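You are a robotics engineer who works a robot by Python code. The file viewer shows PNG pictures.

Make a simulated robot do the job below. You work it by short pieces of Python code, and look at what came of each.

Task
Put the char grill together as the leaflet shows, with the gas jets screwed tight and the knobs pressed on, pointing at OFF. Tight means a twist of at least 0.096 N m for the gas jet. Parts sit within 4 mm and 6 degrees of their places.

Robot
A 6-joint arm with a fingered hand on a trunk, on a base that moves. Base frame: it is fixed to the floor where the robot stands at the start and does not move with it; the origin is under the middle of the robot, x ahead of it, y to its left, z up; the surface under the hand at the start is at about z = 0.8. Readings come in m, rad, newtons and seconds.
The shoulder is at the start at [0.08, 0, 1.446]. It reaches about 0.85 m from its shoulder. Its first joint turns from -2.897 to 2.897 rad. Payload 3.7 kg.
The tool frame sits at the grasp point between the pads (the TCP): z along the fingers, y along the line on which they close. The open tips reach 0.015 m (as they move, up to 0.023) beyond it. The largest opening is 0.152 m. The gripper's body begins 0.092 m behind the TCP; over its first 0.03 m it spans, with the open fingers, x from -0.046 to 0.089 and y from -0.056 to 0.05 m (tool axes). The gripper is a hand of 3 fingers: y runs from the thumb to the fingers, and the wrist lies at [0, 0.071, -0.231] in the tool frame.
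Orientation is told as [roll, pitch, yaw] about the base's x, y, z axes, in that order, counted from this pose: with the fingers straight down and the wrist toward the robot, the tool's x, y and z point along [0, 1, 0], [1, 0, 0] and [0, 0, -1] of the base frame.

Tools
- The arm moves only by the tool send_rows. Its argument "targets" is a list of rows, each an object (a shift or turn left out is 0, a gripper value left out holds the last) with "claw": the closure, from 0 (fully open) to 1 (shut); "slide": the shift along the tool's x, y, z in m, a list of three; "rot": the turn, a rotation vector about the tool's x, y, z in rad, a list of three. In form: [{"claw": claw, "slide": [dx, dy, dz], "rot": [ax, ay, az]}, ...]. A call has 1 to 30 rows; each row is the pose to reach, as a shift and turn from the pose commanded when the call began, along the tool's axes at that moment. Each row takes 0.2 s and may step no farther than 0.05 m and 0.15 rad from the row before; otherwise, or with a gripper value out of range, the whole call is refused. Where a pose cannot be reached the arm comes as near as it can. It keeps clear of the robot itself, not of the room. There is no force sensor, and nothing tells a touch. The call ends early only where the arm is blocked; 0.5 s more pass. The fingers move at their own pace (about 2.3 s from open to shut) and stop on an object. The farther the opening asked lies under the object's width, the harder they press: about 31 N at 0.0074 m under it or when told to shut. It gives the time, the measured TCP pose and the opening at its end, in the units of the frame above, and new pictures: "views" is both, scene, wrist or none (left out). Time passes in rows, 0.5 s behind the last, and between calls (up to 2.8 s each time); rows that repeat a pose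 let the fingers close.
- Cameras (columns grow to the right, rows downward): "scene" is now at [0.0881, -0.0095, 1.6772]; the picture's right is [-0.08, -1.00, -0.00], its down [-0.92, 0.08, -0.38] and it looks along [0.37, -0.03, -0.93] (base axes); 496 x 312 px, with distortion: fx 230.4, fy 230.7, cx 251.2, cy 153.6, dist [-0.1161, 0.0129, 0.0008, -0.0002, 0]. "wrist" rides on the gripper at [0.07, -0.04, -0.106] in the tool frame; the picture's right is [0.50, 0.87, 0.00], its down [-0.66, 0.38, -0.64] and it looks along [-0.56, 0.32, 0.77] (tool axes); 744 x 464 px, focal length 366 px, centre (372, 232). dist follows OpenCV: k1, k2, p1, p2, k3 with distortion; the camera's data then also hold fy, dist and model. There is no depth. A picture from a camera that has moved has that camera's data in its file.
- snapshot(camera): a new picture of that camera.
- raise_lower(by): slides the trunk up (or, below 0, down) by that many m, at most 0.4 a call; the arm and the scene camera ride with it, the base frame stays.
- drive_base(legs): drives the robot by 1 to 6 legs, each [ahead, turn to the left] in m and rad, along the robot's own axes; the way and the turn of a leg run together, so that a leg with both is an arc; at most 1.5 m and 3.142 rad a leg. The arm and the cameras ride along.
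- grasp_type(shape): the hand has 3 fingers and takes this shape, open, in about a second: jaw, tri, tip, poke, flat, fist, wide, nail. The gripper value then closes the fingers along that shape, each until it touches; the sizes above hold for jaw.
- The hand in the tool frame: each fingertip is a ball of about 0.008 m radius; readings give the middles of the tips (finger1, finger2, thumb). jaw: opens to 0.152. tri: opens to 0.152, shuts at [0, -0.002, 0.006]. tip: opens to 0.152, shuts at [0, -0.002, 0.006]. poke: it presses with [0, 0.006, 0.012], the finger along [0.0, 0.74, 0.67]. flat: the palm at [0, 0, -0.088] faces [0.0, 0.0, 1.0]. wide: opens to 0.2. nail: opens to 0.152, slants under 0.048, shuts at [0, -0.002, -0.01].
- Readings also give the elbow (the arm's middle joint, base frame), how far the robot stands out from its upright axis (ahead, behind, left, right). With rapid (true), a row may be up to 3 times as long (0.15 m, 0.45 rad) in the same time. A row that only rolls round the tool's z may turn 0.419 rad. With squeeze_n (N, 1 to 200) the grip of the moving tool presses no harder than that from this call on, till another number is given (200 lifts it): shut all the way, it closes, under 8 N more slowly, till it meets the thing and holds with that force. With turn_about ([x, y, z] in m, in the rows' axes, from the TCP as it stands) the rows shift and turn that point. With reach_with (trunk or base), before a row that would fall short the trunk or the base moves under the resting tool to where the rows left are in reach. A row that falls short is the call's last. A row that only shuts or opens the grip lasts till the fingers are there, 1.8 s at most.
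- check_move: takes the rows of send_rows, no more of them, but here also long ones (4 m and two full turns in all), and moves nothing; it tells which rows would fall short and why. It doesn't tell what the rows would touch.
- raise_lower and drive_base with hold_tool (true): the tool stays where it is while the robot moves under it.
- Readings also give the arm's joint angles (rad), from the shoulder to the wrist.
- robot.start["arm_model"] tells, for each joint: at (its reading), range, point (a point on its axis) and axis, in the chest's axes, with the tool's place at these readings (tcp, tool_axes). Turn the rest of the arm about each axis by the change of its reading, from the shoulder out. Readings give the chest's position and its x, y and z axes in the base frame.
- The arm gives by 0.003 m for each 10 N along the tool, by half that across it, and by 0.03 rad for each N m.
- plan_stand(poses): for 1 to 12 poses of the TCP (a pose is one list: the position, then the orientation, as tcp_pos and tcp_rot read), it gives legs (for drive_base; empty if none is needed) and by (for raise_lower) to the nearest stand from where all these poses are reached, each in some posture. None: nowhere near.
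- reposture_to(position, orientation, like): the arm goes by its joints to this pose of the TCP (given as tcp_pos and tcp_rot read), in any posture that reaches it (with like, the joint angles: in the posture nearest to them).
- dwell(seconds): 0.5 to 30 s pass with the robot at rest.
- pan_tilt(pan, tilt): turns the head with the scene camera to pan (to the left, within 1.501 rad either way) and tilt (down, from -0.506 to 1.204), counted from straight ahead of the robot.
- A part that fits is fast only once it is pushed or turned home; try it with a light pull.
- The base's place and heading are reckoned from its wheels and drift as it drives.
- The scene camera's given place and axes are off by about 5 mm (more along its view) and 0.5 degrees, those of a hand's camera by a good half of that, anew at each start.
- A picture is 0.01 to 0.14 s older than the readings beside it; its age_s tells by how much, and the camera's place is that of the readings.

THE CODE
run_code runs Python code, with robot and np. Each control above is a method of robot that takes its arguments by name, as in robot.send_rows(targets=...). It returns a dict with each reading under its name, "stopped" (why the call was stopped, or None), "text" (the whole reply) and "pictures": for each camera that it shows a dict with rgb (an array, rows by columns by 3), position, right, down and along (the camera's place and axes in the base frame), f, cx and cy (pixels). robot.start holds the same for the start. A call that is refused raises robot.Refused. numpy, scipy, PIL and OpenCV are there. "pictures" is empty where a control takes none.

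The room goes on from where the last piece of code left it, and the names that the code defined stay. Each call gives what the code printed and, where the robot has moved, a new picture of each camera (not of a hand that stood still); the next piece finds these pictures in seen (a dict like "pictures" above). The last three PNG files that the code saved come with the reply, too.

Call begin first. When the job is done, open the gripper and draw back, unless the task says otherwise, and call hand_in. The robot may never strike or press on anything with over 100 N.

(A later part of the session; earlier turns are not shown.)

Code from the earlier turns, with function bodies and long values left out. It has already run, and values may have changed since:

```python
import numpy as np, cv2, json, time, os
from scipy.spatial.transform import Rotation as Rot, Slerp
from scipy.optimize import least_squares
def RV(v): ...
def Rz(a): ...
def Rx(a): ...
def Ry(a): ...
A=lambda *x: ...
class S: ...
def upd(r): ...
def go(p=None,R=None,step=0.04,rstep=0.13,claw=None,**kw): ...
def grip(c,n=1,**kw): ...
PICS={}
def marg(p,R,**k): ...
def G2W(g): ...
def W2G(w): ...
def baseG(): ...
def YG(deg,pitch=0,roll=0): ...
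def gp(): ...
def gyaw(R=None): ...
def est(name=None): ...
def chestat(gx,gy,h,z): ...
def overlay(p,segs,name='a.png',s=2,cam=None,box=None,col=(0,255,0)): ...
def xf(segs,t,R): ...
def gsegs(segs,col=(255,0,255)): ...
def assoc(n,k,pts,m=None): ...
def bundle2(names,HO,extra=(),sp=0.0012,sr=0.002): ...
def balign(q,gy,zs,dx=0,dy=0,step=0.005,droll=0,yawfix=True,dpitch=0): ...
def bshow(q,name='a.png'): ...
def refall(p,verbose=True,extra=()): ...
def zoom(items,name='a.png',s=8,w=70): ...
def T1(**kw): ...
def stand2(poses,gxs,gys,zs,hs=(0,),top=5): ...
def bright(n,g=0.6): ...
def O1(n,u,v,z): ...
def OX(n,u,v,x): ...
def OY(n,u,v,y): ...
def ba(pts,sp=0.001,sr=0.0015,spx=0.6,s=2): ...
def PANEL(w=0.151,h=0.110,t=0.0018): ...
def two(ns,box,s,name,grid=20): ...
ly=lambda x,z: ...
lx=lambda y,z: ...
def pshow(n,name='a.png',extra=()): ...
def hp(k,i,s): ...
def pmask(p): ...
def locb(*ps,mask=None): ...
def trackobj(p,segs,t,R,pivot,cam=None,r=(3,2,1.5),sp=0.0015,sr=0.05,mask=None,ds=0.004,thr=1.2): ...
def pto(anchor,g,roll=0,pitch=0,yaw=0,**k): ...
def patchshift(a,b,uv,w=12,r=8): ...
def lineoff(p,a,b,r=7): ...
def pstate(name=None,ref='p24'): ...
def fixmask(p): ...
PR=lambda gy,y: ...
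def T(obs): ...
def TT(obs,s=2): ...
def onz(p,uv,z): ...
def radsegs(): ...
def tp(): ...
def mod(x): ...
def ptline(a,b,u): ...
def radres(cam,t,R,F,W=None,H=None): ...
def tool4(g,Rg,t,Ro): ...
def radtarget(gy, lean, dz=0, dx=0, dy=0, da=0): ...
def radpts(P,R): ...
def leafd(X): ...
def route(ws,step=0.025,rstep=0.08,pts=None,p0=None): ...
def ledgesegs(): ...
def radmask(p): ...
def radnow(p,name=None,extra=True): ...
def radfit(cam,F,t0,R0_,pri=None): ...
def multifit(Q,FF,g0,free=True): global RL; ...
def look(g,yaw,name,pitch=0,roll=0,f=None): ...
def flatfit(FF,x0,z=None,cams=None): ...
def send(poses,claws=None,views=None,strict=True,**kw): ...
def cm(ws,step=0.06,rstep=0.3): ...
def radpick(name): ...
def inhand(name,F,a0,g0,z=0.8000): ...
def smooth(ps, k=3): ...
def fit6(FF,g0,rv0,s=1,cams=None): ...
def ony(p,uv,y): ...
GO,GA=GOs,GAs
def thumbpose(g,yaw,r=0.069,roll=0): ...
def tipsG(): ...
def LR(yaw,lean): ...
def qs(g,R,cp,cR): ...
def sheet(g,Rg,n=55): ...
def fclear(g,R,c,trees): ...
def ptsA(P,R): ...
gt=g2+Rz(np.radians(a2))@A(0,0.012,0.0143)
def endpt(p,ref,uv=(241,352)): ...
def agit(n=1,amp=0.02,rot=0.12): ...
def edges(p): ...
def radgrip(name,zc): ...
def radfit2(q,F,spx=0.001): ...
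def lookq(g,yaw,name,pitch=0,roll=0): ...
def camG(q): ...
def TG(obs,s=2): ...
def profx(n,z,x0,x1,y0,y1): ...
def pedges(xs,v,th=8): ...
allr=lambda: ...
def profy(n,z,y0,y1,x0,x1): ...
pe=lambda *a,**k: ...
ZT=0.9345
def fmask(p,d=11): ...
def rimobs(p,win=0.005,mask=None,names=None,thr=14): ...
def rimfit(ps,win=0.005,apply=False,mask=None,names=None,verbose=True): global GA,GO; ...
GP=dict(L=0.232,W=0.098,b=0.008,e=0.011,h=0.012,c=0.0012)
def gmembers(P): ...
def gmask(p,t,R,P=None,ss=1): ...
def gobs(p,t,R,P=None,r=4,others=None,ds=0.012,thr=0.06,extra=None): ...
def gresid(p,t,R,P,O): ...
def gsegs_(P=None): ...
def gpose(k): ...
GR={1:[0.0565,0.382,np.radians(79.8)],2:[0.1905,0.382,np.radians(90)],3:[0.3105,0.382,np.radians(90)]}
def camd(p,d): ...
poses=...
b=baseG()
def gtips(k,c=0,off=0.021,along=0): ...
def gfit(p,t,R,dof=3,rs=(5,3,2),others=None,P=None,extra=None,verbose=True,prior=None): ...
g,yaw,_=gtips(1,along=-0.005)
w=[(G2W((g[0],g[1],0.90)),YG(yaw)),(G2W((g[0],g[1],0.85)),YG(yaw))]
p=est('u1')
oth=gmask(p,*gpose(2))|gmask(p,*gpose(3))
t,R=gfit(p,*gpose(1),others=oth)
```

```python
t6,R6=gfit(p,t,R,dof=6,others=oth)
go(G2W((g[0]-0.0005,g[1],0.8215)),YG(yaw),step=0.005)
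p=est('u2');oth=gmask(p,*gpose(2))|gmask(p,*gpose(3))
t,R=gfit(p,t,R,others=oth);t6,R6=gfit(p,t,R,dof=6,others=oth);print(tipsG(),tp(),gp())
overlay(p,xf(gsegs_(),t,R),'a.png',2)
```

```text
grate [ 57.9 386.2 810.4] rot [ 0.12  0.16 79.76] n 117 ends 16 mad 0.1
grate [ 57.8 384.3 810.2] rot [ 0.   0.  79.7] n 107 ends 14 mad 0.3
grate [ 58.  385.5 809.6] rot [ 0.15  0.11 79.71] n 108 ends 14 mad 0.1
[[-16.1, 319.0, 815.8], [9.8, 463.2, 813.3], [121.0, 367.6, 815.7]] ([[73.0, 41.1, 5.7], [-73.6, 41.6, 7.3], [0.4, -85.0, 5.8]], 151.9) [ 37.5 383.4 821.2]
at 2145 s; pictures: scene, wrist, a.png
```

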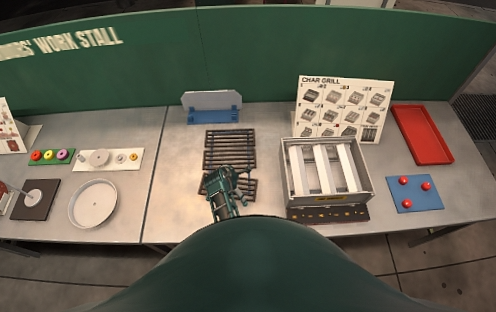

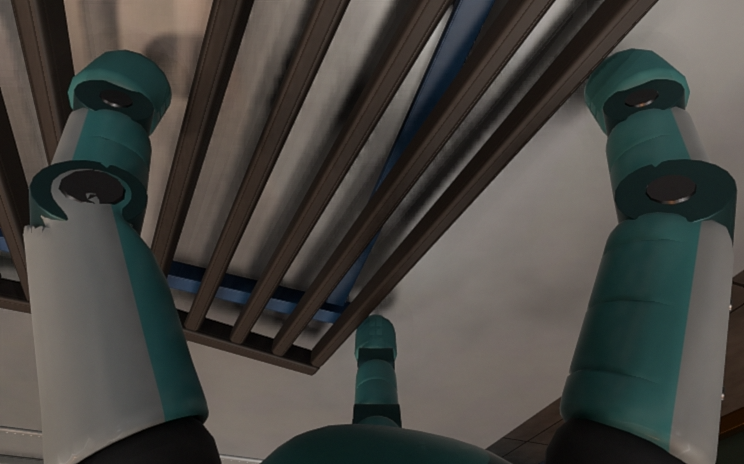

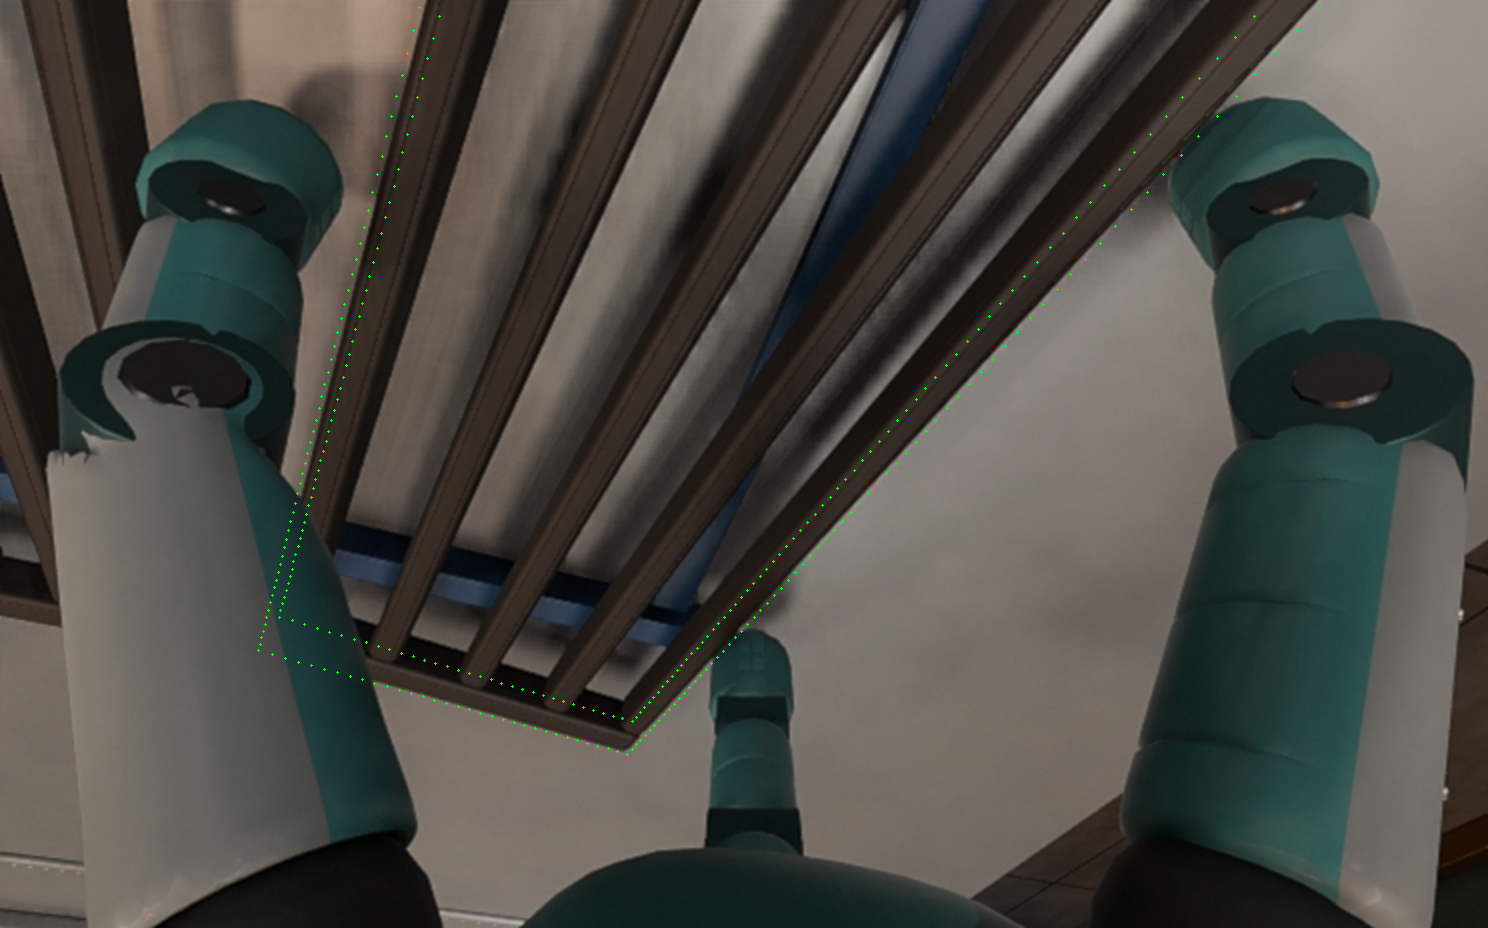

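```python
def ginhand(name,t0=None,R0=None,verbose=True,others=None,rs=(5,3,2)):
    global gt,gRo
    p=PICS[name]
    if t0 is None: t0,R0=p['tp']+p['tR']@gt,p['tR']@gRo
    t,R=gfit(p,t0,R0,dof=6,others=others,verbose=verbose,rs=rs)
    t_,Ro=p['tR'].T@(t-p['tp']),p['tR'].T@R
    if verbose: print('  in hand',(t_*1000).round(1),np.degrees(Rot.from_matrix(Ro@A([[1,0,0],[0,-1,0],[0,0,-1.]]).T if Ro[0,0]>0 else Ro@A([[-1,0,0],[0,1,0],[0,0,-1.]]).T).as_rotvec()).round(2))
    return t_,Ro
grip(1.0,n=1,squeeze_n=12);upd(robot.dwell(seconds=1.0));print(tp())
grip(1.0,n=1,squeeze_n=25);upd(robot.dwell(seconds=1.0));print(tp(),gp())
p=est('u3');gt,gRo=ginhand('u3',t6,R6,others=oth)
go(S.pc+A(0,0,0.013),step=0.003)
p=est('u4');ginhand('u4',others=gmask(p,*gpose(2))|gmask(p,*gpose(3)));print(tp(),gp())
```

```text
([[58.2, 33.1, 8.3], [-56.2, 33.7, 6.9], [-0.9, -79.3, 5.4]], 125.3)
([[51.8, 30.2, 7.6], [-51.1, 30.0, 7.6], [0.3, -80.5, 4.9]], 115.6) [ 36.  384.2 822.6]
grate [ 57.1 382.5 807.9] rot [ 0.4  -2.27 79.93] n 26 ends 12 mad 0.09
  in hand [ -2.7 -20.8  14.4] [-0.38 -2.61 -0.27]
grate [ 58.5 383.8 821.2] rot [ 0.58 -2.3  79.94] n 26 ends 11 mad 0.11
  in hand [ -2.1 -21.   15. ] [-0.46 -2.66 -0.27]
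([[51.7, 29.0, 7.3], [-51.0, 29.1, 6.4], [0.3, -80.5, 4.9]], 112.6) [ 37.3 385.8 836.2]
at 2150 s; pictures: scene, wrist
```

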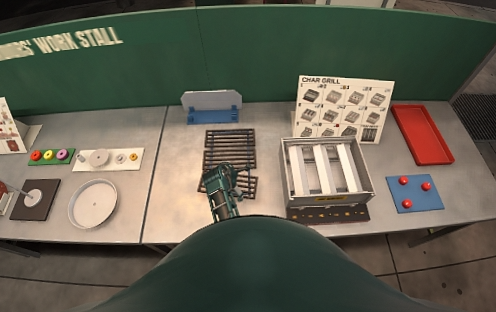

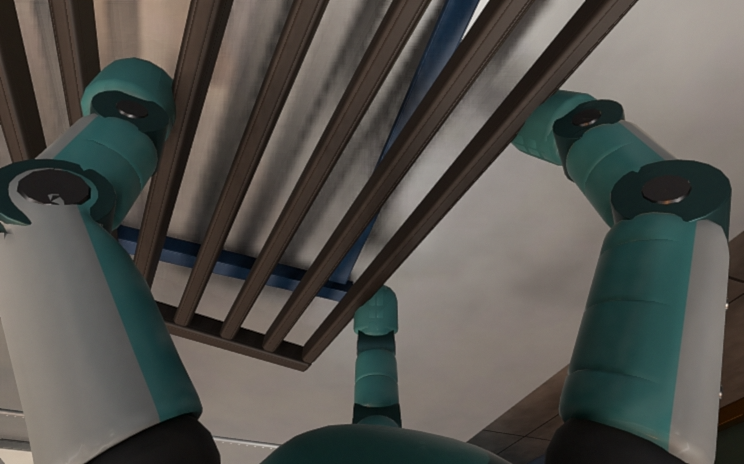

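```python
p=PICS['u2'];gt0,gRo0=p['tR'].T@(t6-p['tp']),p['tR'].T@R6;print(gt0)
for n in('u3','u4'):
    p=PICS[n];gt,gRo=gt0+A(0,-0.0045,0),gRo0
    gt,gRo=ginhand(n,others=gmask(p,*gpose(2))|gmask(p,*gpose(3)),rs=(8,5,3,2))
overlay(p,xf(gsegs_(),p['tp']+p['tR']@gt,p['tR']@gRo),'a.png',2)
```

```text
[-0.0059 -0.0199  0.0117]
grate [ 61.7 384.2 810.9] rot [ 0.06  0.09 79.53] n 97 ends 12 mad 0.1
  in hand [ -5.1 -25.   11.4] [-0.04 -0.25  0.13]
grate [ 63.1 386.2 824.3] rot [ 0.45  0.41 79.52] n 103 ends 12 mad 0.1
  in hand [ -5.3 -25.1  11.8] [-0.34  0.05  0.17]
at 2150 s; pictures: a.png
```

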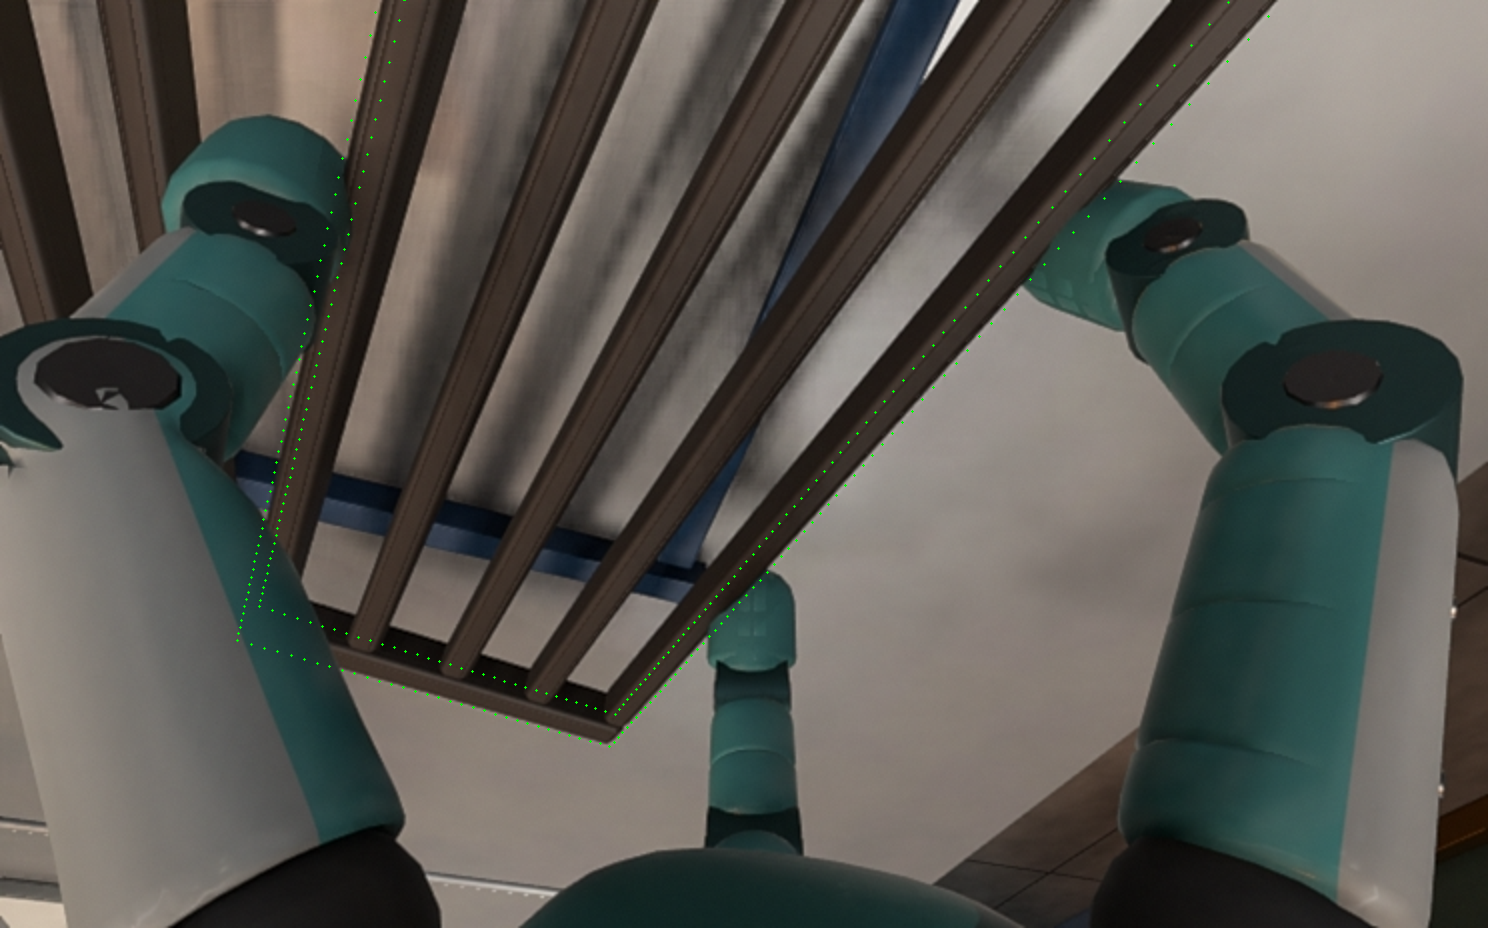

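```python
def gtarget(gy,dz=0,dx=0,roll=0,pitch=0,da=0,piv=(0,0,0)):
    Rg=Rz(np.radians(da))@Rx(np.radians(roll))@Ry(np.radians(pitch));piv=A(piv)
    g=A(0.078+dx,gy,0.9175+dz)+piv-Rg@piv
    return tool4(g,Rg,gt,gRo)
Pt,Rt=gtarget(0.04);print(W2G(Pt),gyaw(Rt))
def gat(g,ang): return tool4(A(g),Rz(np.radians(ang)),gt,gRo)
wa=[gat((0.063,0.386,0.842),79.5),gat((0.075,0.37,0.842),40),gat((0.085,0.34,0.842),0)]
wb=[gat((0.085,0.30,0.90),0),gat((0.08,0.27,0.953),0),gtarget(0.15,dz=0.0355),gtarget(0.04,dz=0.0355)]
print([(W2G(P)*1000).round() for P,R in wa+wb]);print(cm(wa+wb+[(Pt,Rt)]));print([round(marg(P,R),2) for P,R in wa+wb])
send(route(wa[:1],step=0.006)+route(wa[1:],step=0.015,rstep=0.07,p0=wa[0]))
p=est('u5');ginhand('u5',others=gmask(p,*gpose(2))|gmask(p,*gpose(3)));print(tp(),gp())
```

```text
[0.0726 0.0651 0.9291] 90.16860497987496
[array([ 37., 385., 854.]), array([ 55., 386., 854.]), array([ 80., 365., 854.]), array([ 80., 325., 912.]), array([ 75., 295., 965.]), array([ 73., 175., 965.]), array([ 73.,  65., 965.])]
every row is in reach
fingertips at the last pose, as now bent (base frame): [[0.346, -0.02, 0.924], [0.446, 0.005, 0.924], [0.425, -0.114, 0.927]]
[np.float64(0.44), np.float64(0.73), np.float64(0.49), np.float64(0.29), np.float64(0.16), np.float64(0.33), np.float64(0.52)]
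ok True n 4 marg 0.44 env (-0.004, 'left') leaf None
ok True n 20 marg 0.49 env (0.01, 'left') leaf None
grate [ 87.4 341.3 842.1] rot [-0.25  0.03 -0.16] n 64 ends 0 mad 0.09
  in hand [ -7.7 -25.1  12.1] [-0.31  0.12  0.21]
([[51.7, 29.0, 7.3], [-51.0, 29.1, 6.4], [0.3, -80.5, 4.9]], 112.1) [ 79.3 366.7 854.6]
at 2155 s; pictures: scene, wrist
```

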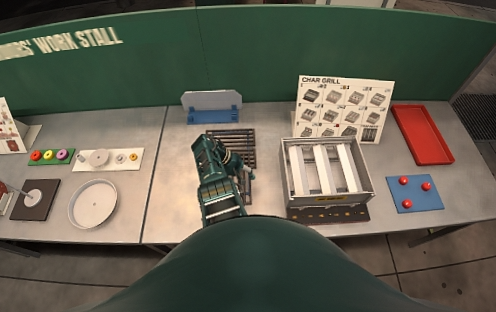

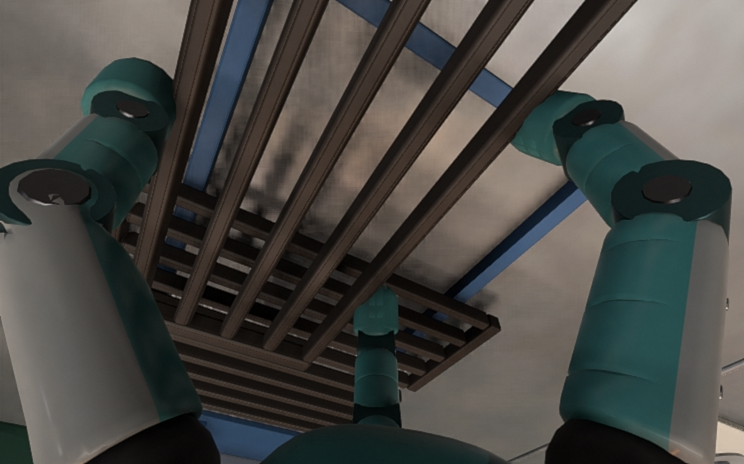

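```python
send(route(wb[:2],step=0.016))
p=est('u6');t_,R_=ginhand('u6')
if abs(t_[2]-gt[2])<0.0013:
    send(route(wb[2:],step=0.018))
    p=est('u7');gt,gRo=ginhand('u7');print(tp(),gp())
    gm=lambda p:cv2.dilate(gmask(p,p['tp']+p['tR']@gt,p['tR']@gRo).astype(np.uint8),np.ones((3,3)))>0
    rimfit([p],mask=gm)
    overlay(p,xf(gsegs_(),p['tp']+p['tR']@gt,p['tR']@gRo)+gsegs([(A(0.1968,-0.15,ZT),A(0.1968,0.15,ZT)),(A(-0.0408,-0.15,ZT),A(-0.0408,0.15,ZT)),(A(-0.04,0.1529,ZT),A(0.197,0.1529,ZT))]),'a.png',2)
```

```text
ok True n 9 marg 0.16 env (0.022, 'left') leaf None
grate [ 81.  270.1 952.8] rot [-0.21 -0.1  -0.01] n 86 ends 4 mad 0.09
  in hand [ -5.  -25.2  12.2] [-0.34 -0.03  0.21]
ok True n 14 marg 0.18 env (0.013, 'grill') leaf None
grate [ 79.5  41.1 952.9] rot [ 0.06 -0.1   0.17] n 118 ends 9 mad 0.1
  in hand [ -5.2 -25.3  12.6] [-0.52 -0.03  0.18]
([[50.6, 30.0, 7.1], [-49.8, 28.8, 7.0], [0.3, -80.5, 4.9]], 111.7) [ 74.5  66.2 964.8]
{'left': (3, 0.4), 'rear': (2, 0.8)}
grill shift mm [0.7 0.3] deg -0.05 mad 0.05
at 2162 s; pictures: scene, wrist, a.png
```

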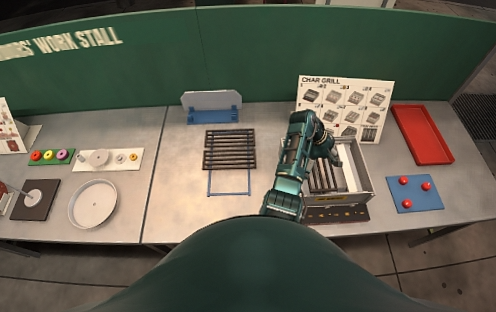

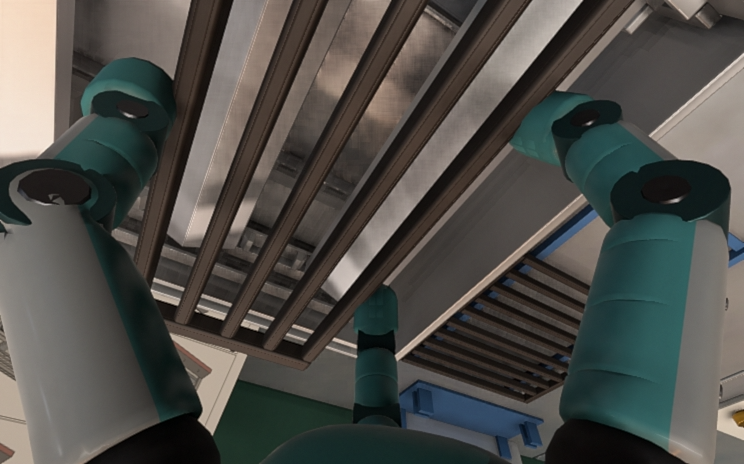

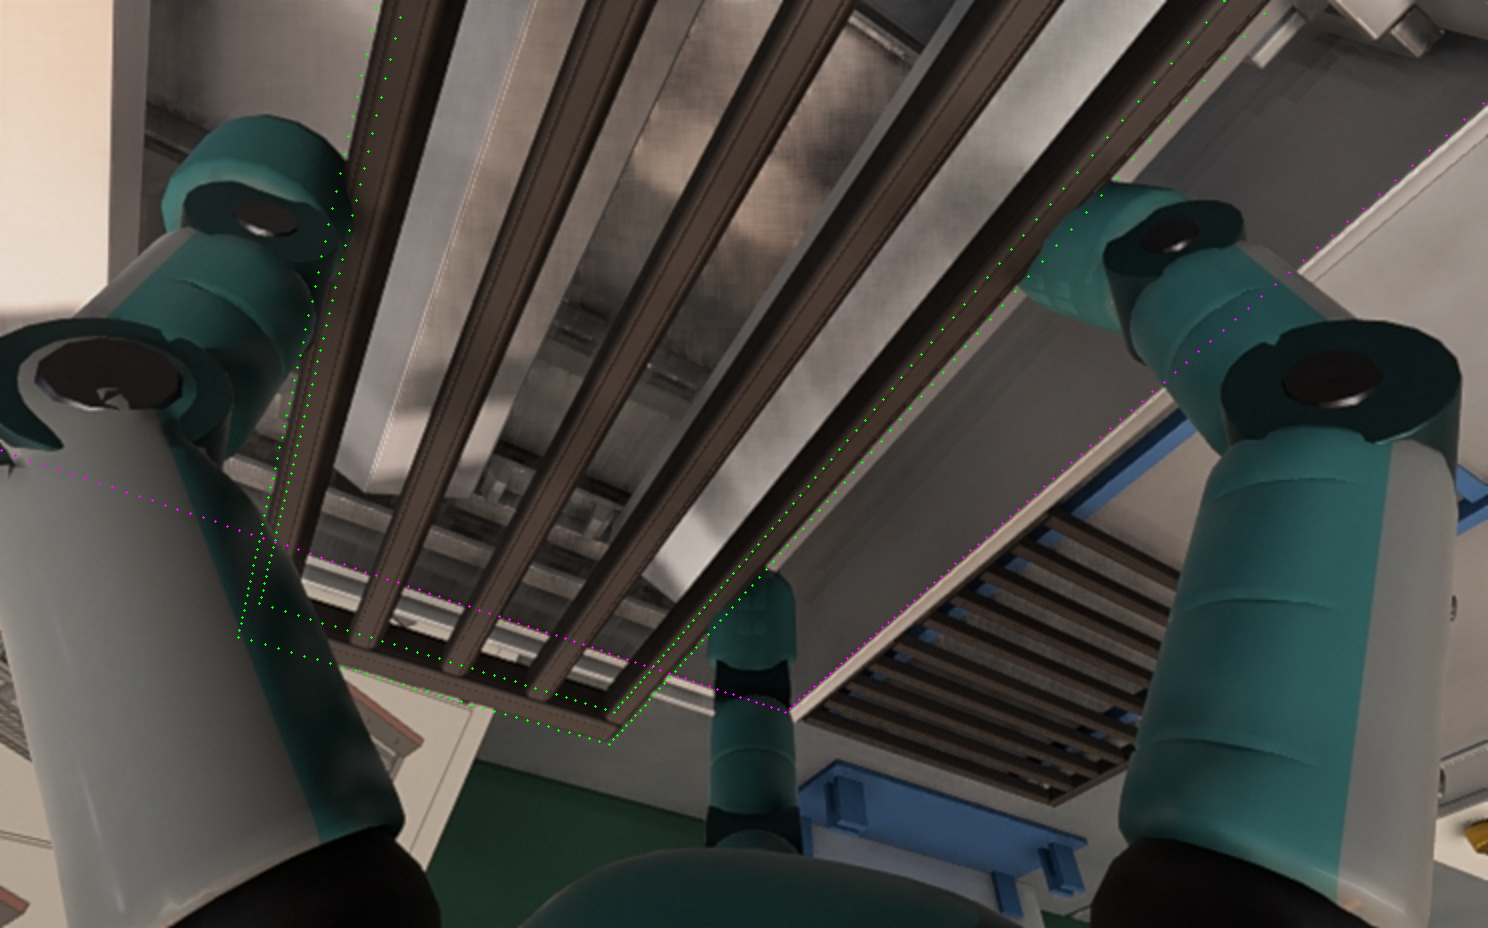

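```python
RIM=lambda: gsegs([(A(0.1968,-0.15,ZT),A(0.1968,0.15,ZT)),(A(-0.0408,-0.15,ZT),A(-0.0408,0.15,ZT)),(A(-0.04,0.1529,ZT),A(0.197,0.1529,ZT)),(A(-0.04,-0.1529,ZT),A(0.197,-0.1529,ZT))])
def gnow(name,f='a.png',upd_=False):
    global gt,gRo
    p=est(name);t_,R_=ginhand(name)
    if upd_: gt,gRo=t_,R_
    print('  tcp',gp(),'cmd',(W2G(S.pc)*1000).round(1),'rot err',np.degrees(Rz(-GA)@Rot.from_matrix(S.R@S.Rc.T).as_rotvec()).round(2),tp()[1])
    if f: overlay(p,xf(gsegs_(),p['tp']+p['tR']@t_,p['tR']@R_)+RIM(),f,2)
    return p
pv=(0.1186,0,0);gy=0.02
send(route([gtarget(gy,dz=0.024,dx=-0.0035,pitch=2.5,piv=pv),gtarget(gy,dz=0.010,dx=-0.0035,pitch=2.5,piv=pv)],step=0.007,rstep=0.02))
p=gnow('u8','a.png')
go(*gtarget(gy,dz=0.010,dx=0.0015,pitch=2.5,piv=pv),step=0.0017)
p=gnow('u9','b.png')
```

```text
ok True n 5 marg 0.53 env (-0.008, 'grill') leaf None
grate [ 75.9  20.6 935.5] rot [0.03 2.31 0.1 ] n 111 ends 12 mad 0.1
  in hand [ -5.6 -25.3  12.7] [-0.5  -0.    0.17]
  tcp [ 71.1  45.9 948.6] cmd [ 69.9  45.4 945.3] rot err [ 0.05 -0.18  0.06] 111.6
grate [ 81.2  21.2 934.6] rot [-0.04  2.27  0.07] n 115 ends 12 mad 0.09
  in hand [ -5.8 -25.3  12.6] [-0.51 -0.05  0.2 ]
  tcp [ 75.5  46.6 947. ] cmd [ 74.9  45.4 945.3] rot err [-0.06 -0.18  0.06] 111.6
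at 2164 s; pictures: scene, wrist, a.png, b.png
```

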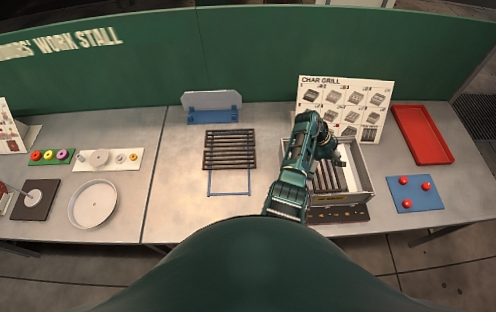

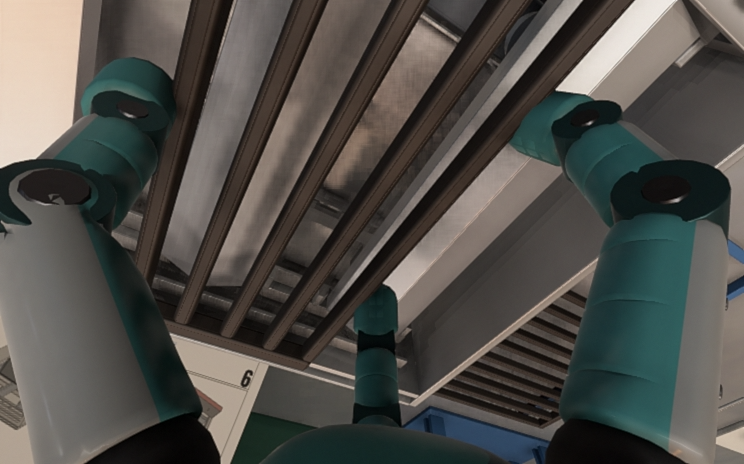

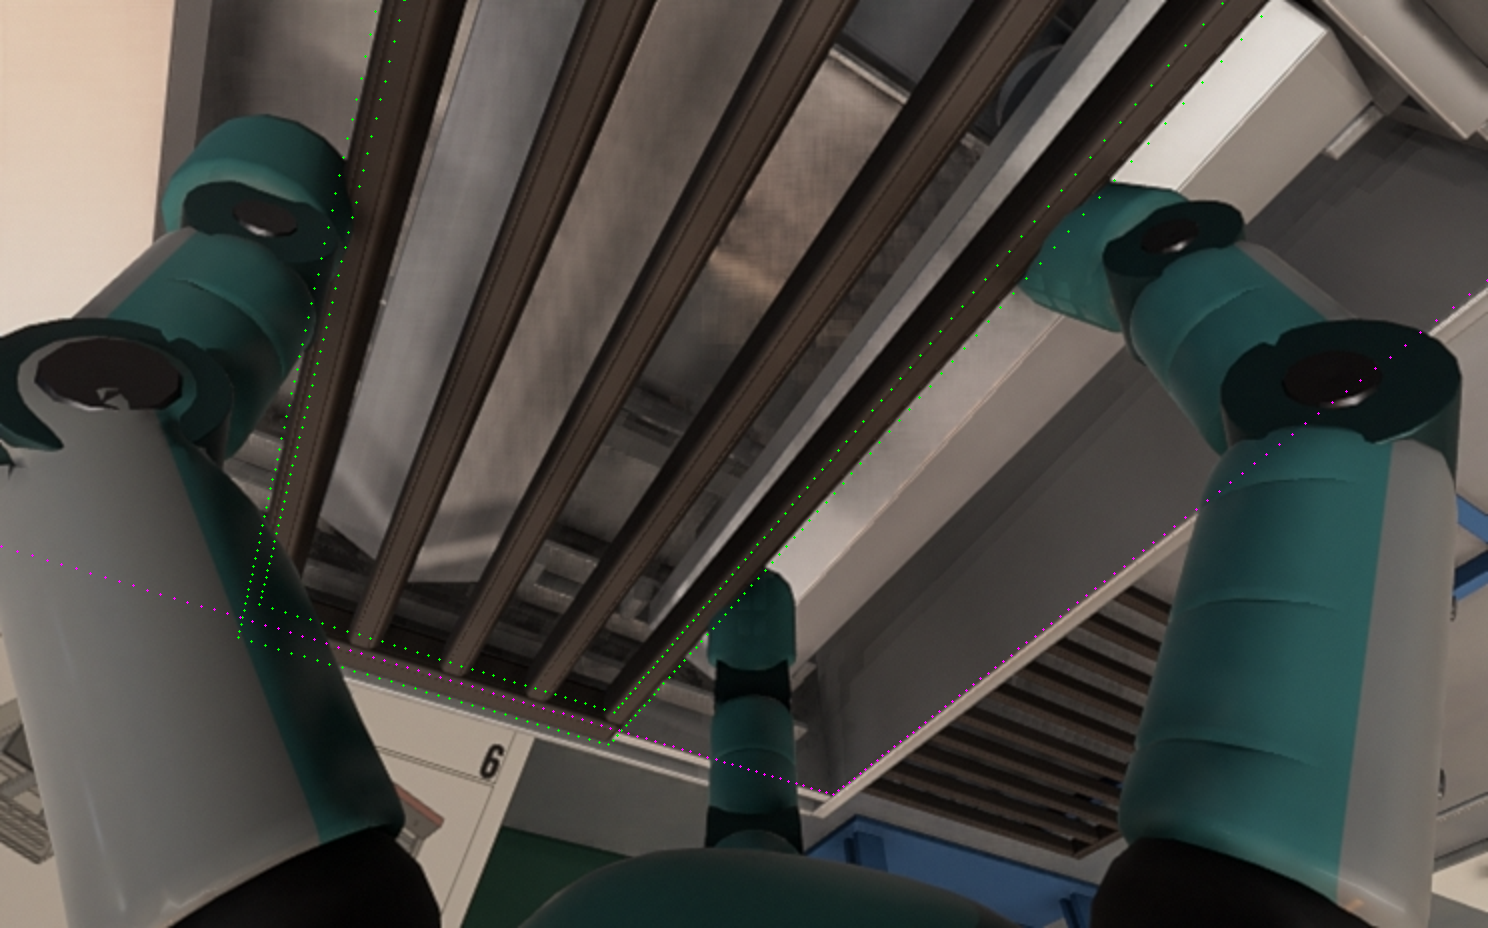

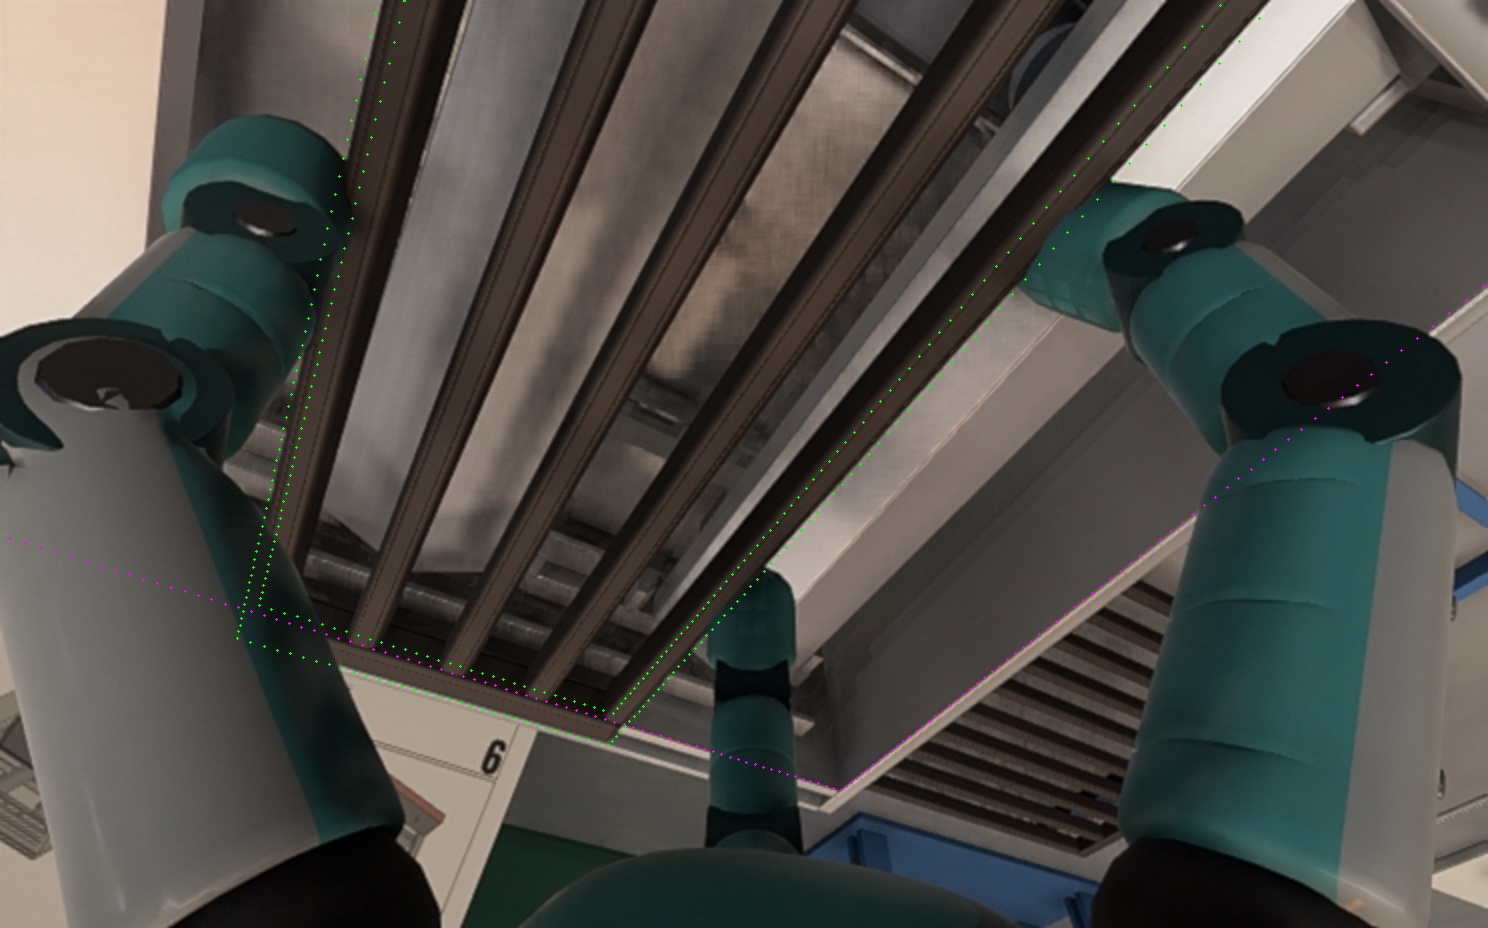

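```python
go(*gtarget(gy,dz=0.009,dx=0.0005,pitch=0.3,piv=pv),step=0.002,rstep=0.012)
p=gnow('u10','a.png')
if abs(S.p[2]-S.pc[2])<0.0036:
    go(*gtarget(gy,dz=0.002,dx=0.0003,pitch=0,piv=pv),step=0.002,rstep=0.012)
    p=gnow('u11','b.png')
```

```text
grate [ 82.7  21.5 929.7] rot [-0.2   0.37  0.14] n 114 ends 8 mad 0.08
  in hand [ -9.1 -25.3  12.6] [-0.49 -0.07  0.2 ]
  tcp [ 74.   47.  941.6] cmd [ 73.3  45.4 939.5] rot err [-0.17  0.13  0.13] 111.6
grate [ 84.   21.2 921.4] rot [-0.23  0.1   0.12] n 107 ends 8 mad 0.08
  in hand [ -9.2 -25.3  12.7] [-0.48 -0.02  0.19]
  tcp [ 74.7  46.4 933.4] cmd [ 73.   45.4 931.9] rot err [-0.17  0.09  0.14] 111.6
at 2167 s; pictures: scene, wrist, a.png, b.png
```

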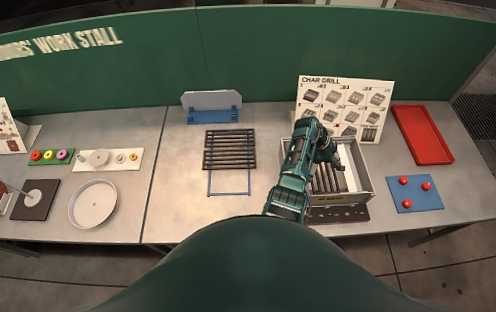

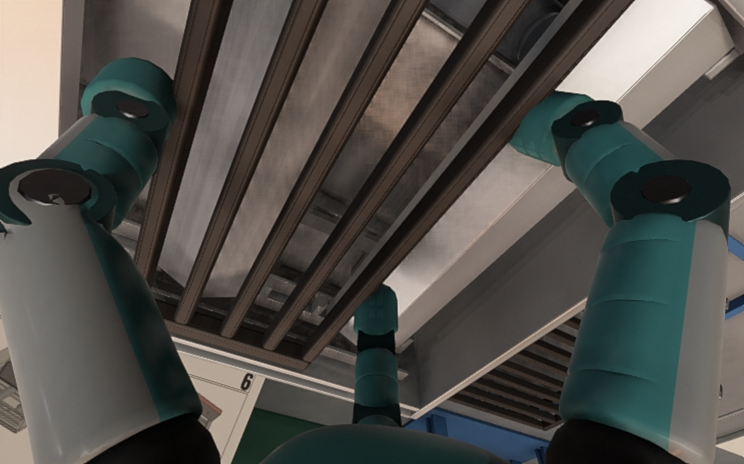

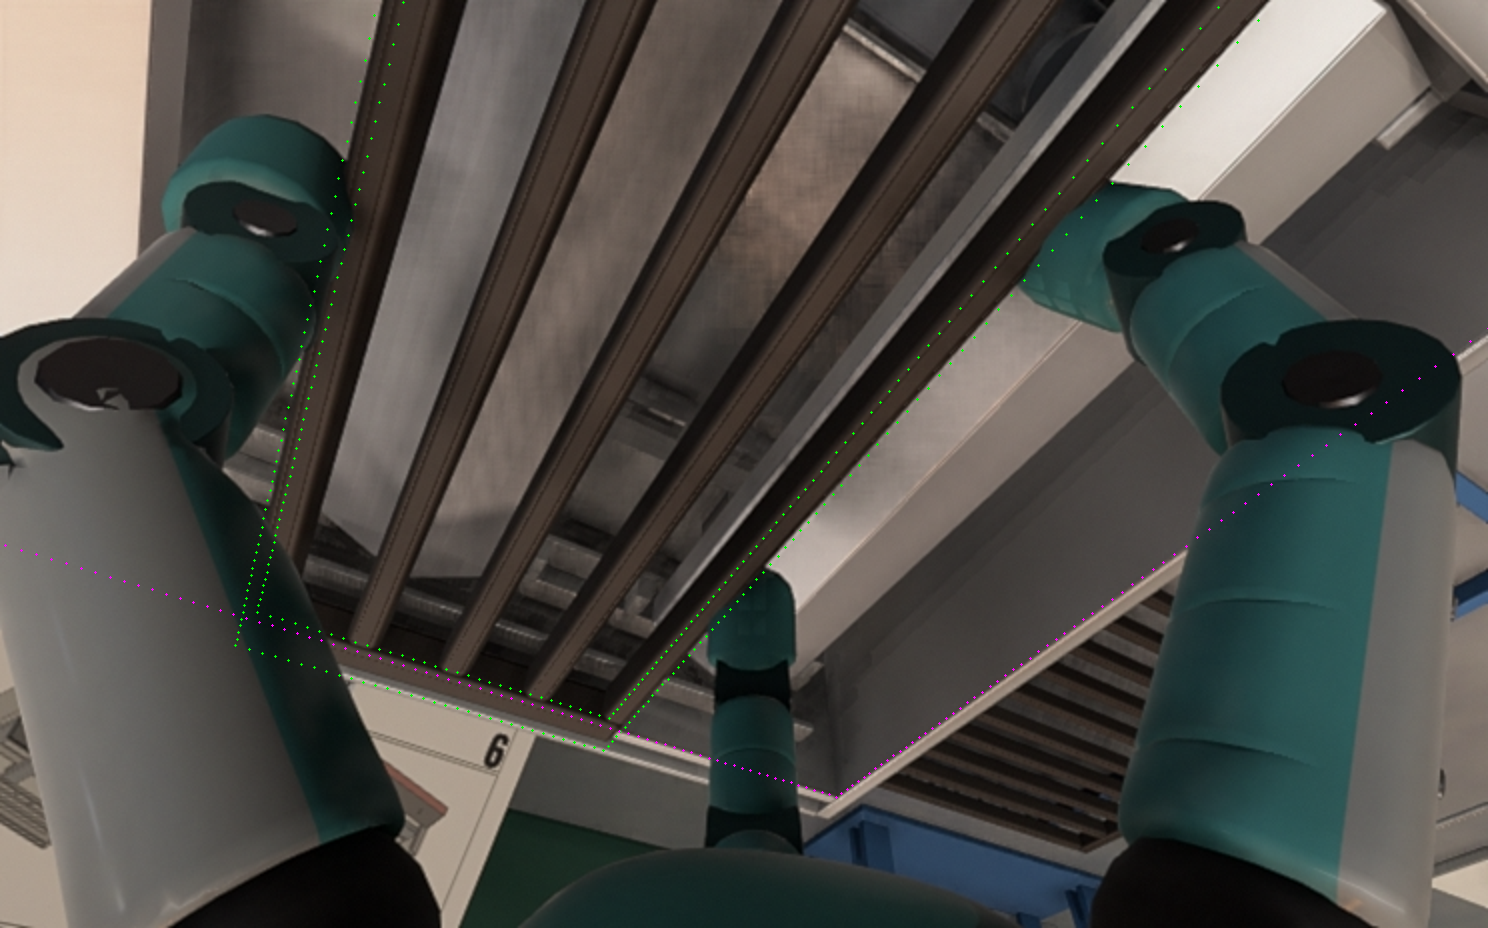

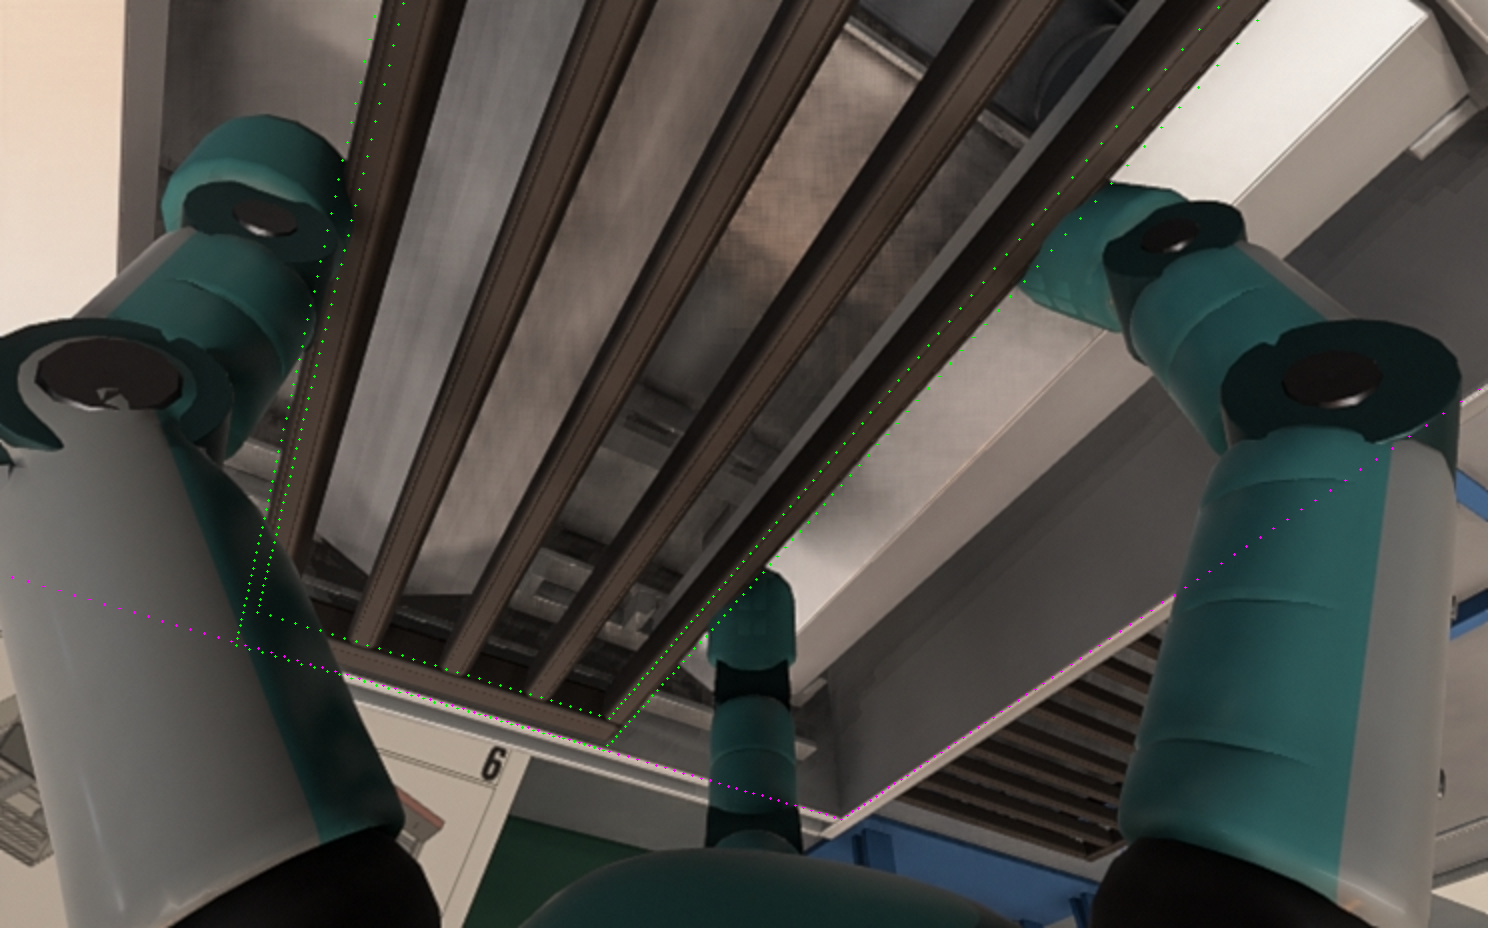

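```python
go(*gtarget(0.068,dz=0.002,dx=-0.0007),step=0.006)
p=gnow('u12',None)
go(*gtarget(0.068,dz=-0.0015,dx=-0.0007),step=0.0018)
p=gnow('u13','a.png');print(tipsG())
```

```text
grate [ 78.1  69.  921. ] rot [-0.24  0.08  0.22] n 106 ends 4 mad 0.08
  in hand [ -4.8 -25.4  12.8] [-0.55 -0.01  0.18]
  tcp [ 72.8  94.7 933.5] cmd [ 72.   93.4 931.9] rot err [-0.28  0.09  0.25] 111.5
grate [ 78.6  70.4 918.8] rot [-0.15  0.09 -0.03] n 106 ends 4 mad 0.09
  in hand [ -5.  -25.4  12.8] [-0.59  0.04  0.19]
  tcp [ 73.5  97.1 931.8] cmd [ 72.   93.4 928.4] rot err [-0.23  0.03 -0.03] 111.3
[[22.8, 126.9, 924.4], [123.2, 125.9, 924.4], [73.4, 16.6, 927.9]]
at 2170 s; pictures: scene, wrist, a.png
```

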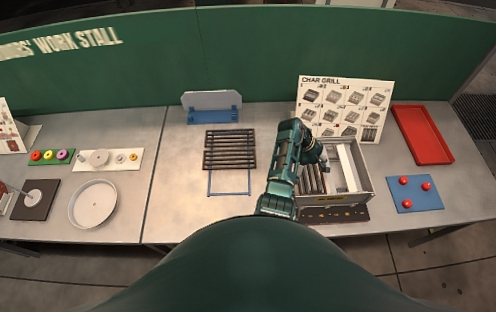

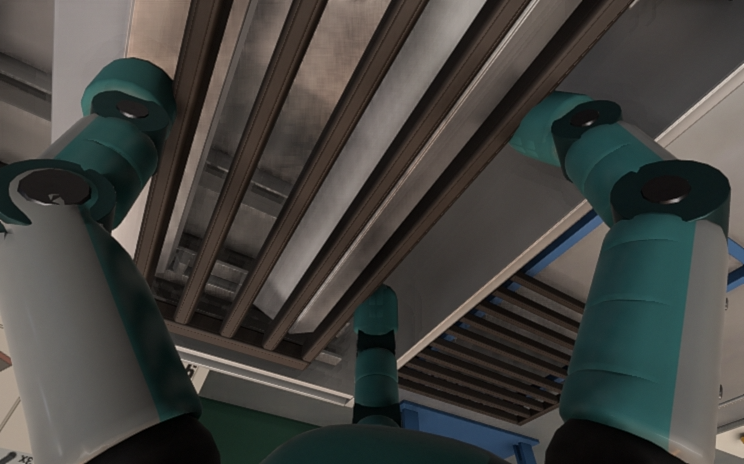

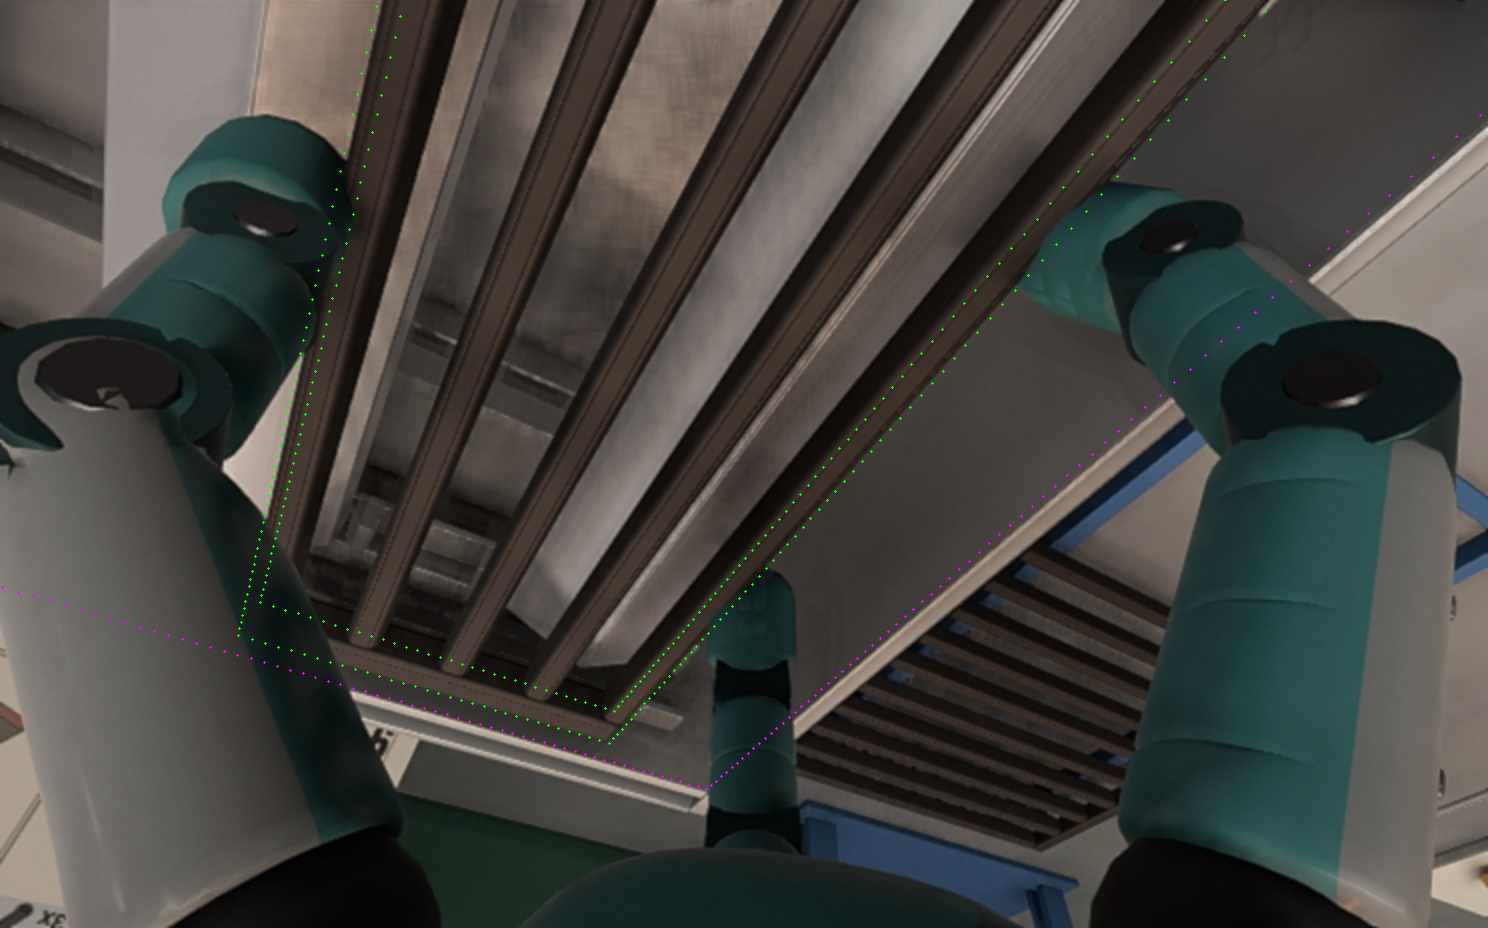

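```python
go(S.pc+A(0,0,0.001),step=0.002)
grip(0.0,n=3,squeeze_n=200);print(tp(),gp(),tipsG())
go(S.pc+Rz(GA)@A(0,-0.002,0.02),step=0.005)
go(S.pc+A(0,0,0.025),step=0.015)
p=est('u14')
t,R=gfit(p,G2W((0.078,0.069,0.918)),Rz(GA),dof=6);rimfit([p])
overlay(p,xf(gsegs_(),t,R)+RIM(),'a.png',2)
```

```text
([[72.2, 41.4, 5.9], [-73.4, 42.4, 5.9], [0.1, -84.5, 6.0]], 151.9) [ 73.5  95.3 932.8] [[1.3, 136.6, 926.3], [146.9, 137.8, 926.9], [73.6, 10.8, 927.5]]
grate [ 78.2  69.8 918.9] rot [ 0.08  0.09 -0.08] n 129 ends 6 mad 0.09
{'left': (14, 2.0), 'rear': (8, 1.8)}
grill shift mm [1.9 2. ] deg 0.04 mad 0.18
at 2176 s; pictures: scene, wrist, a.png
```

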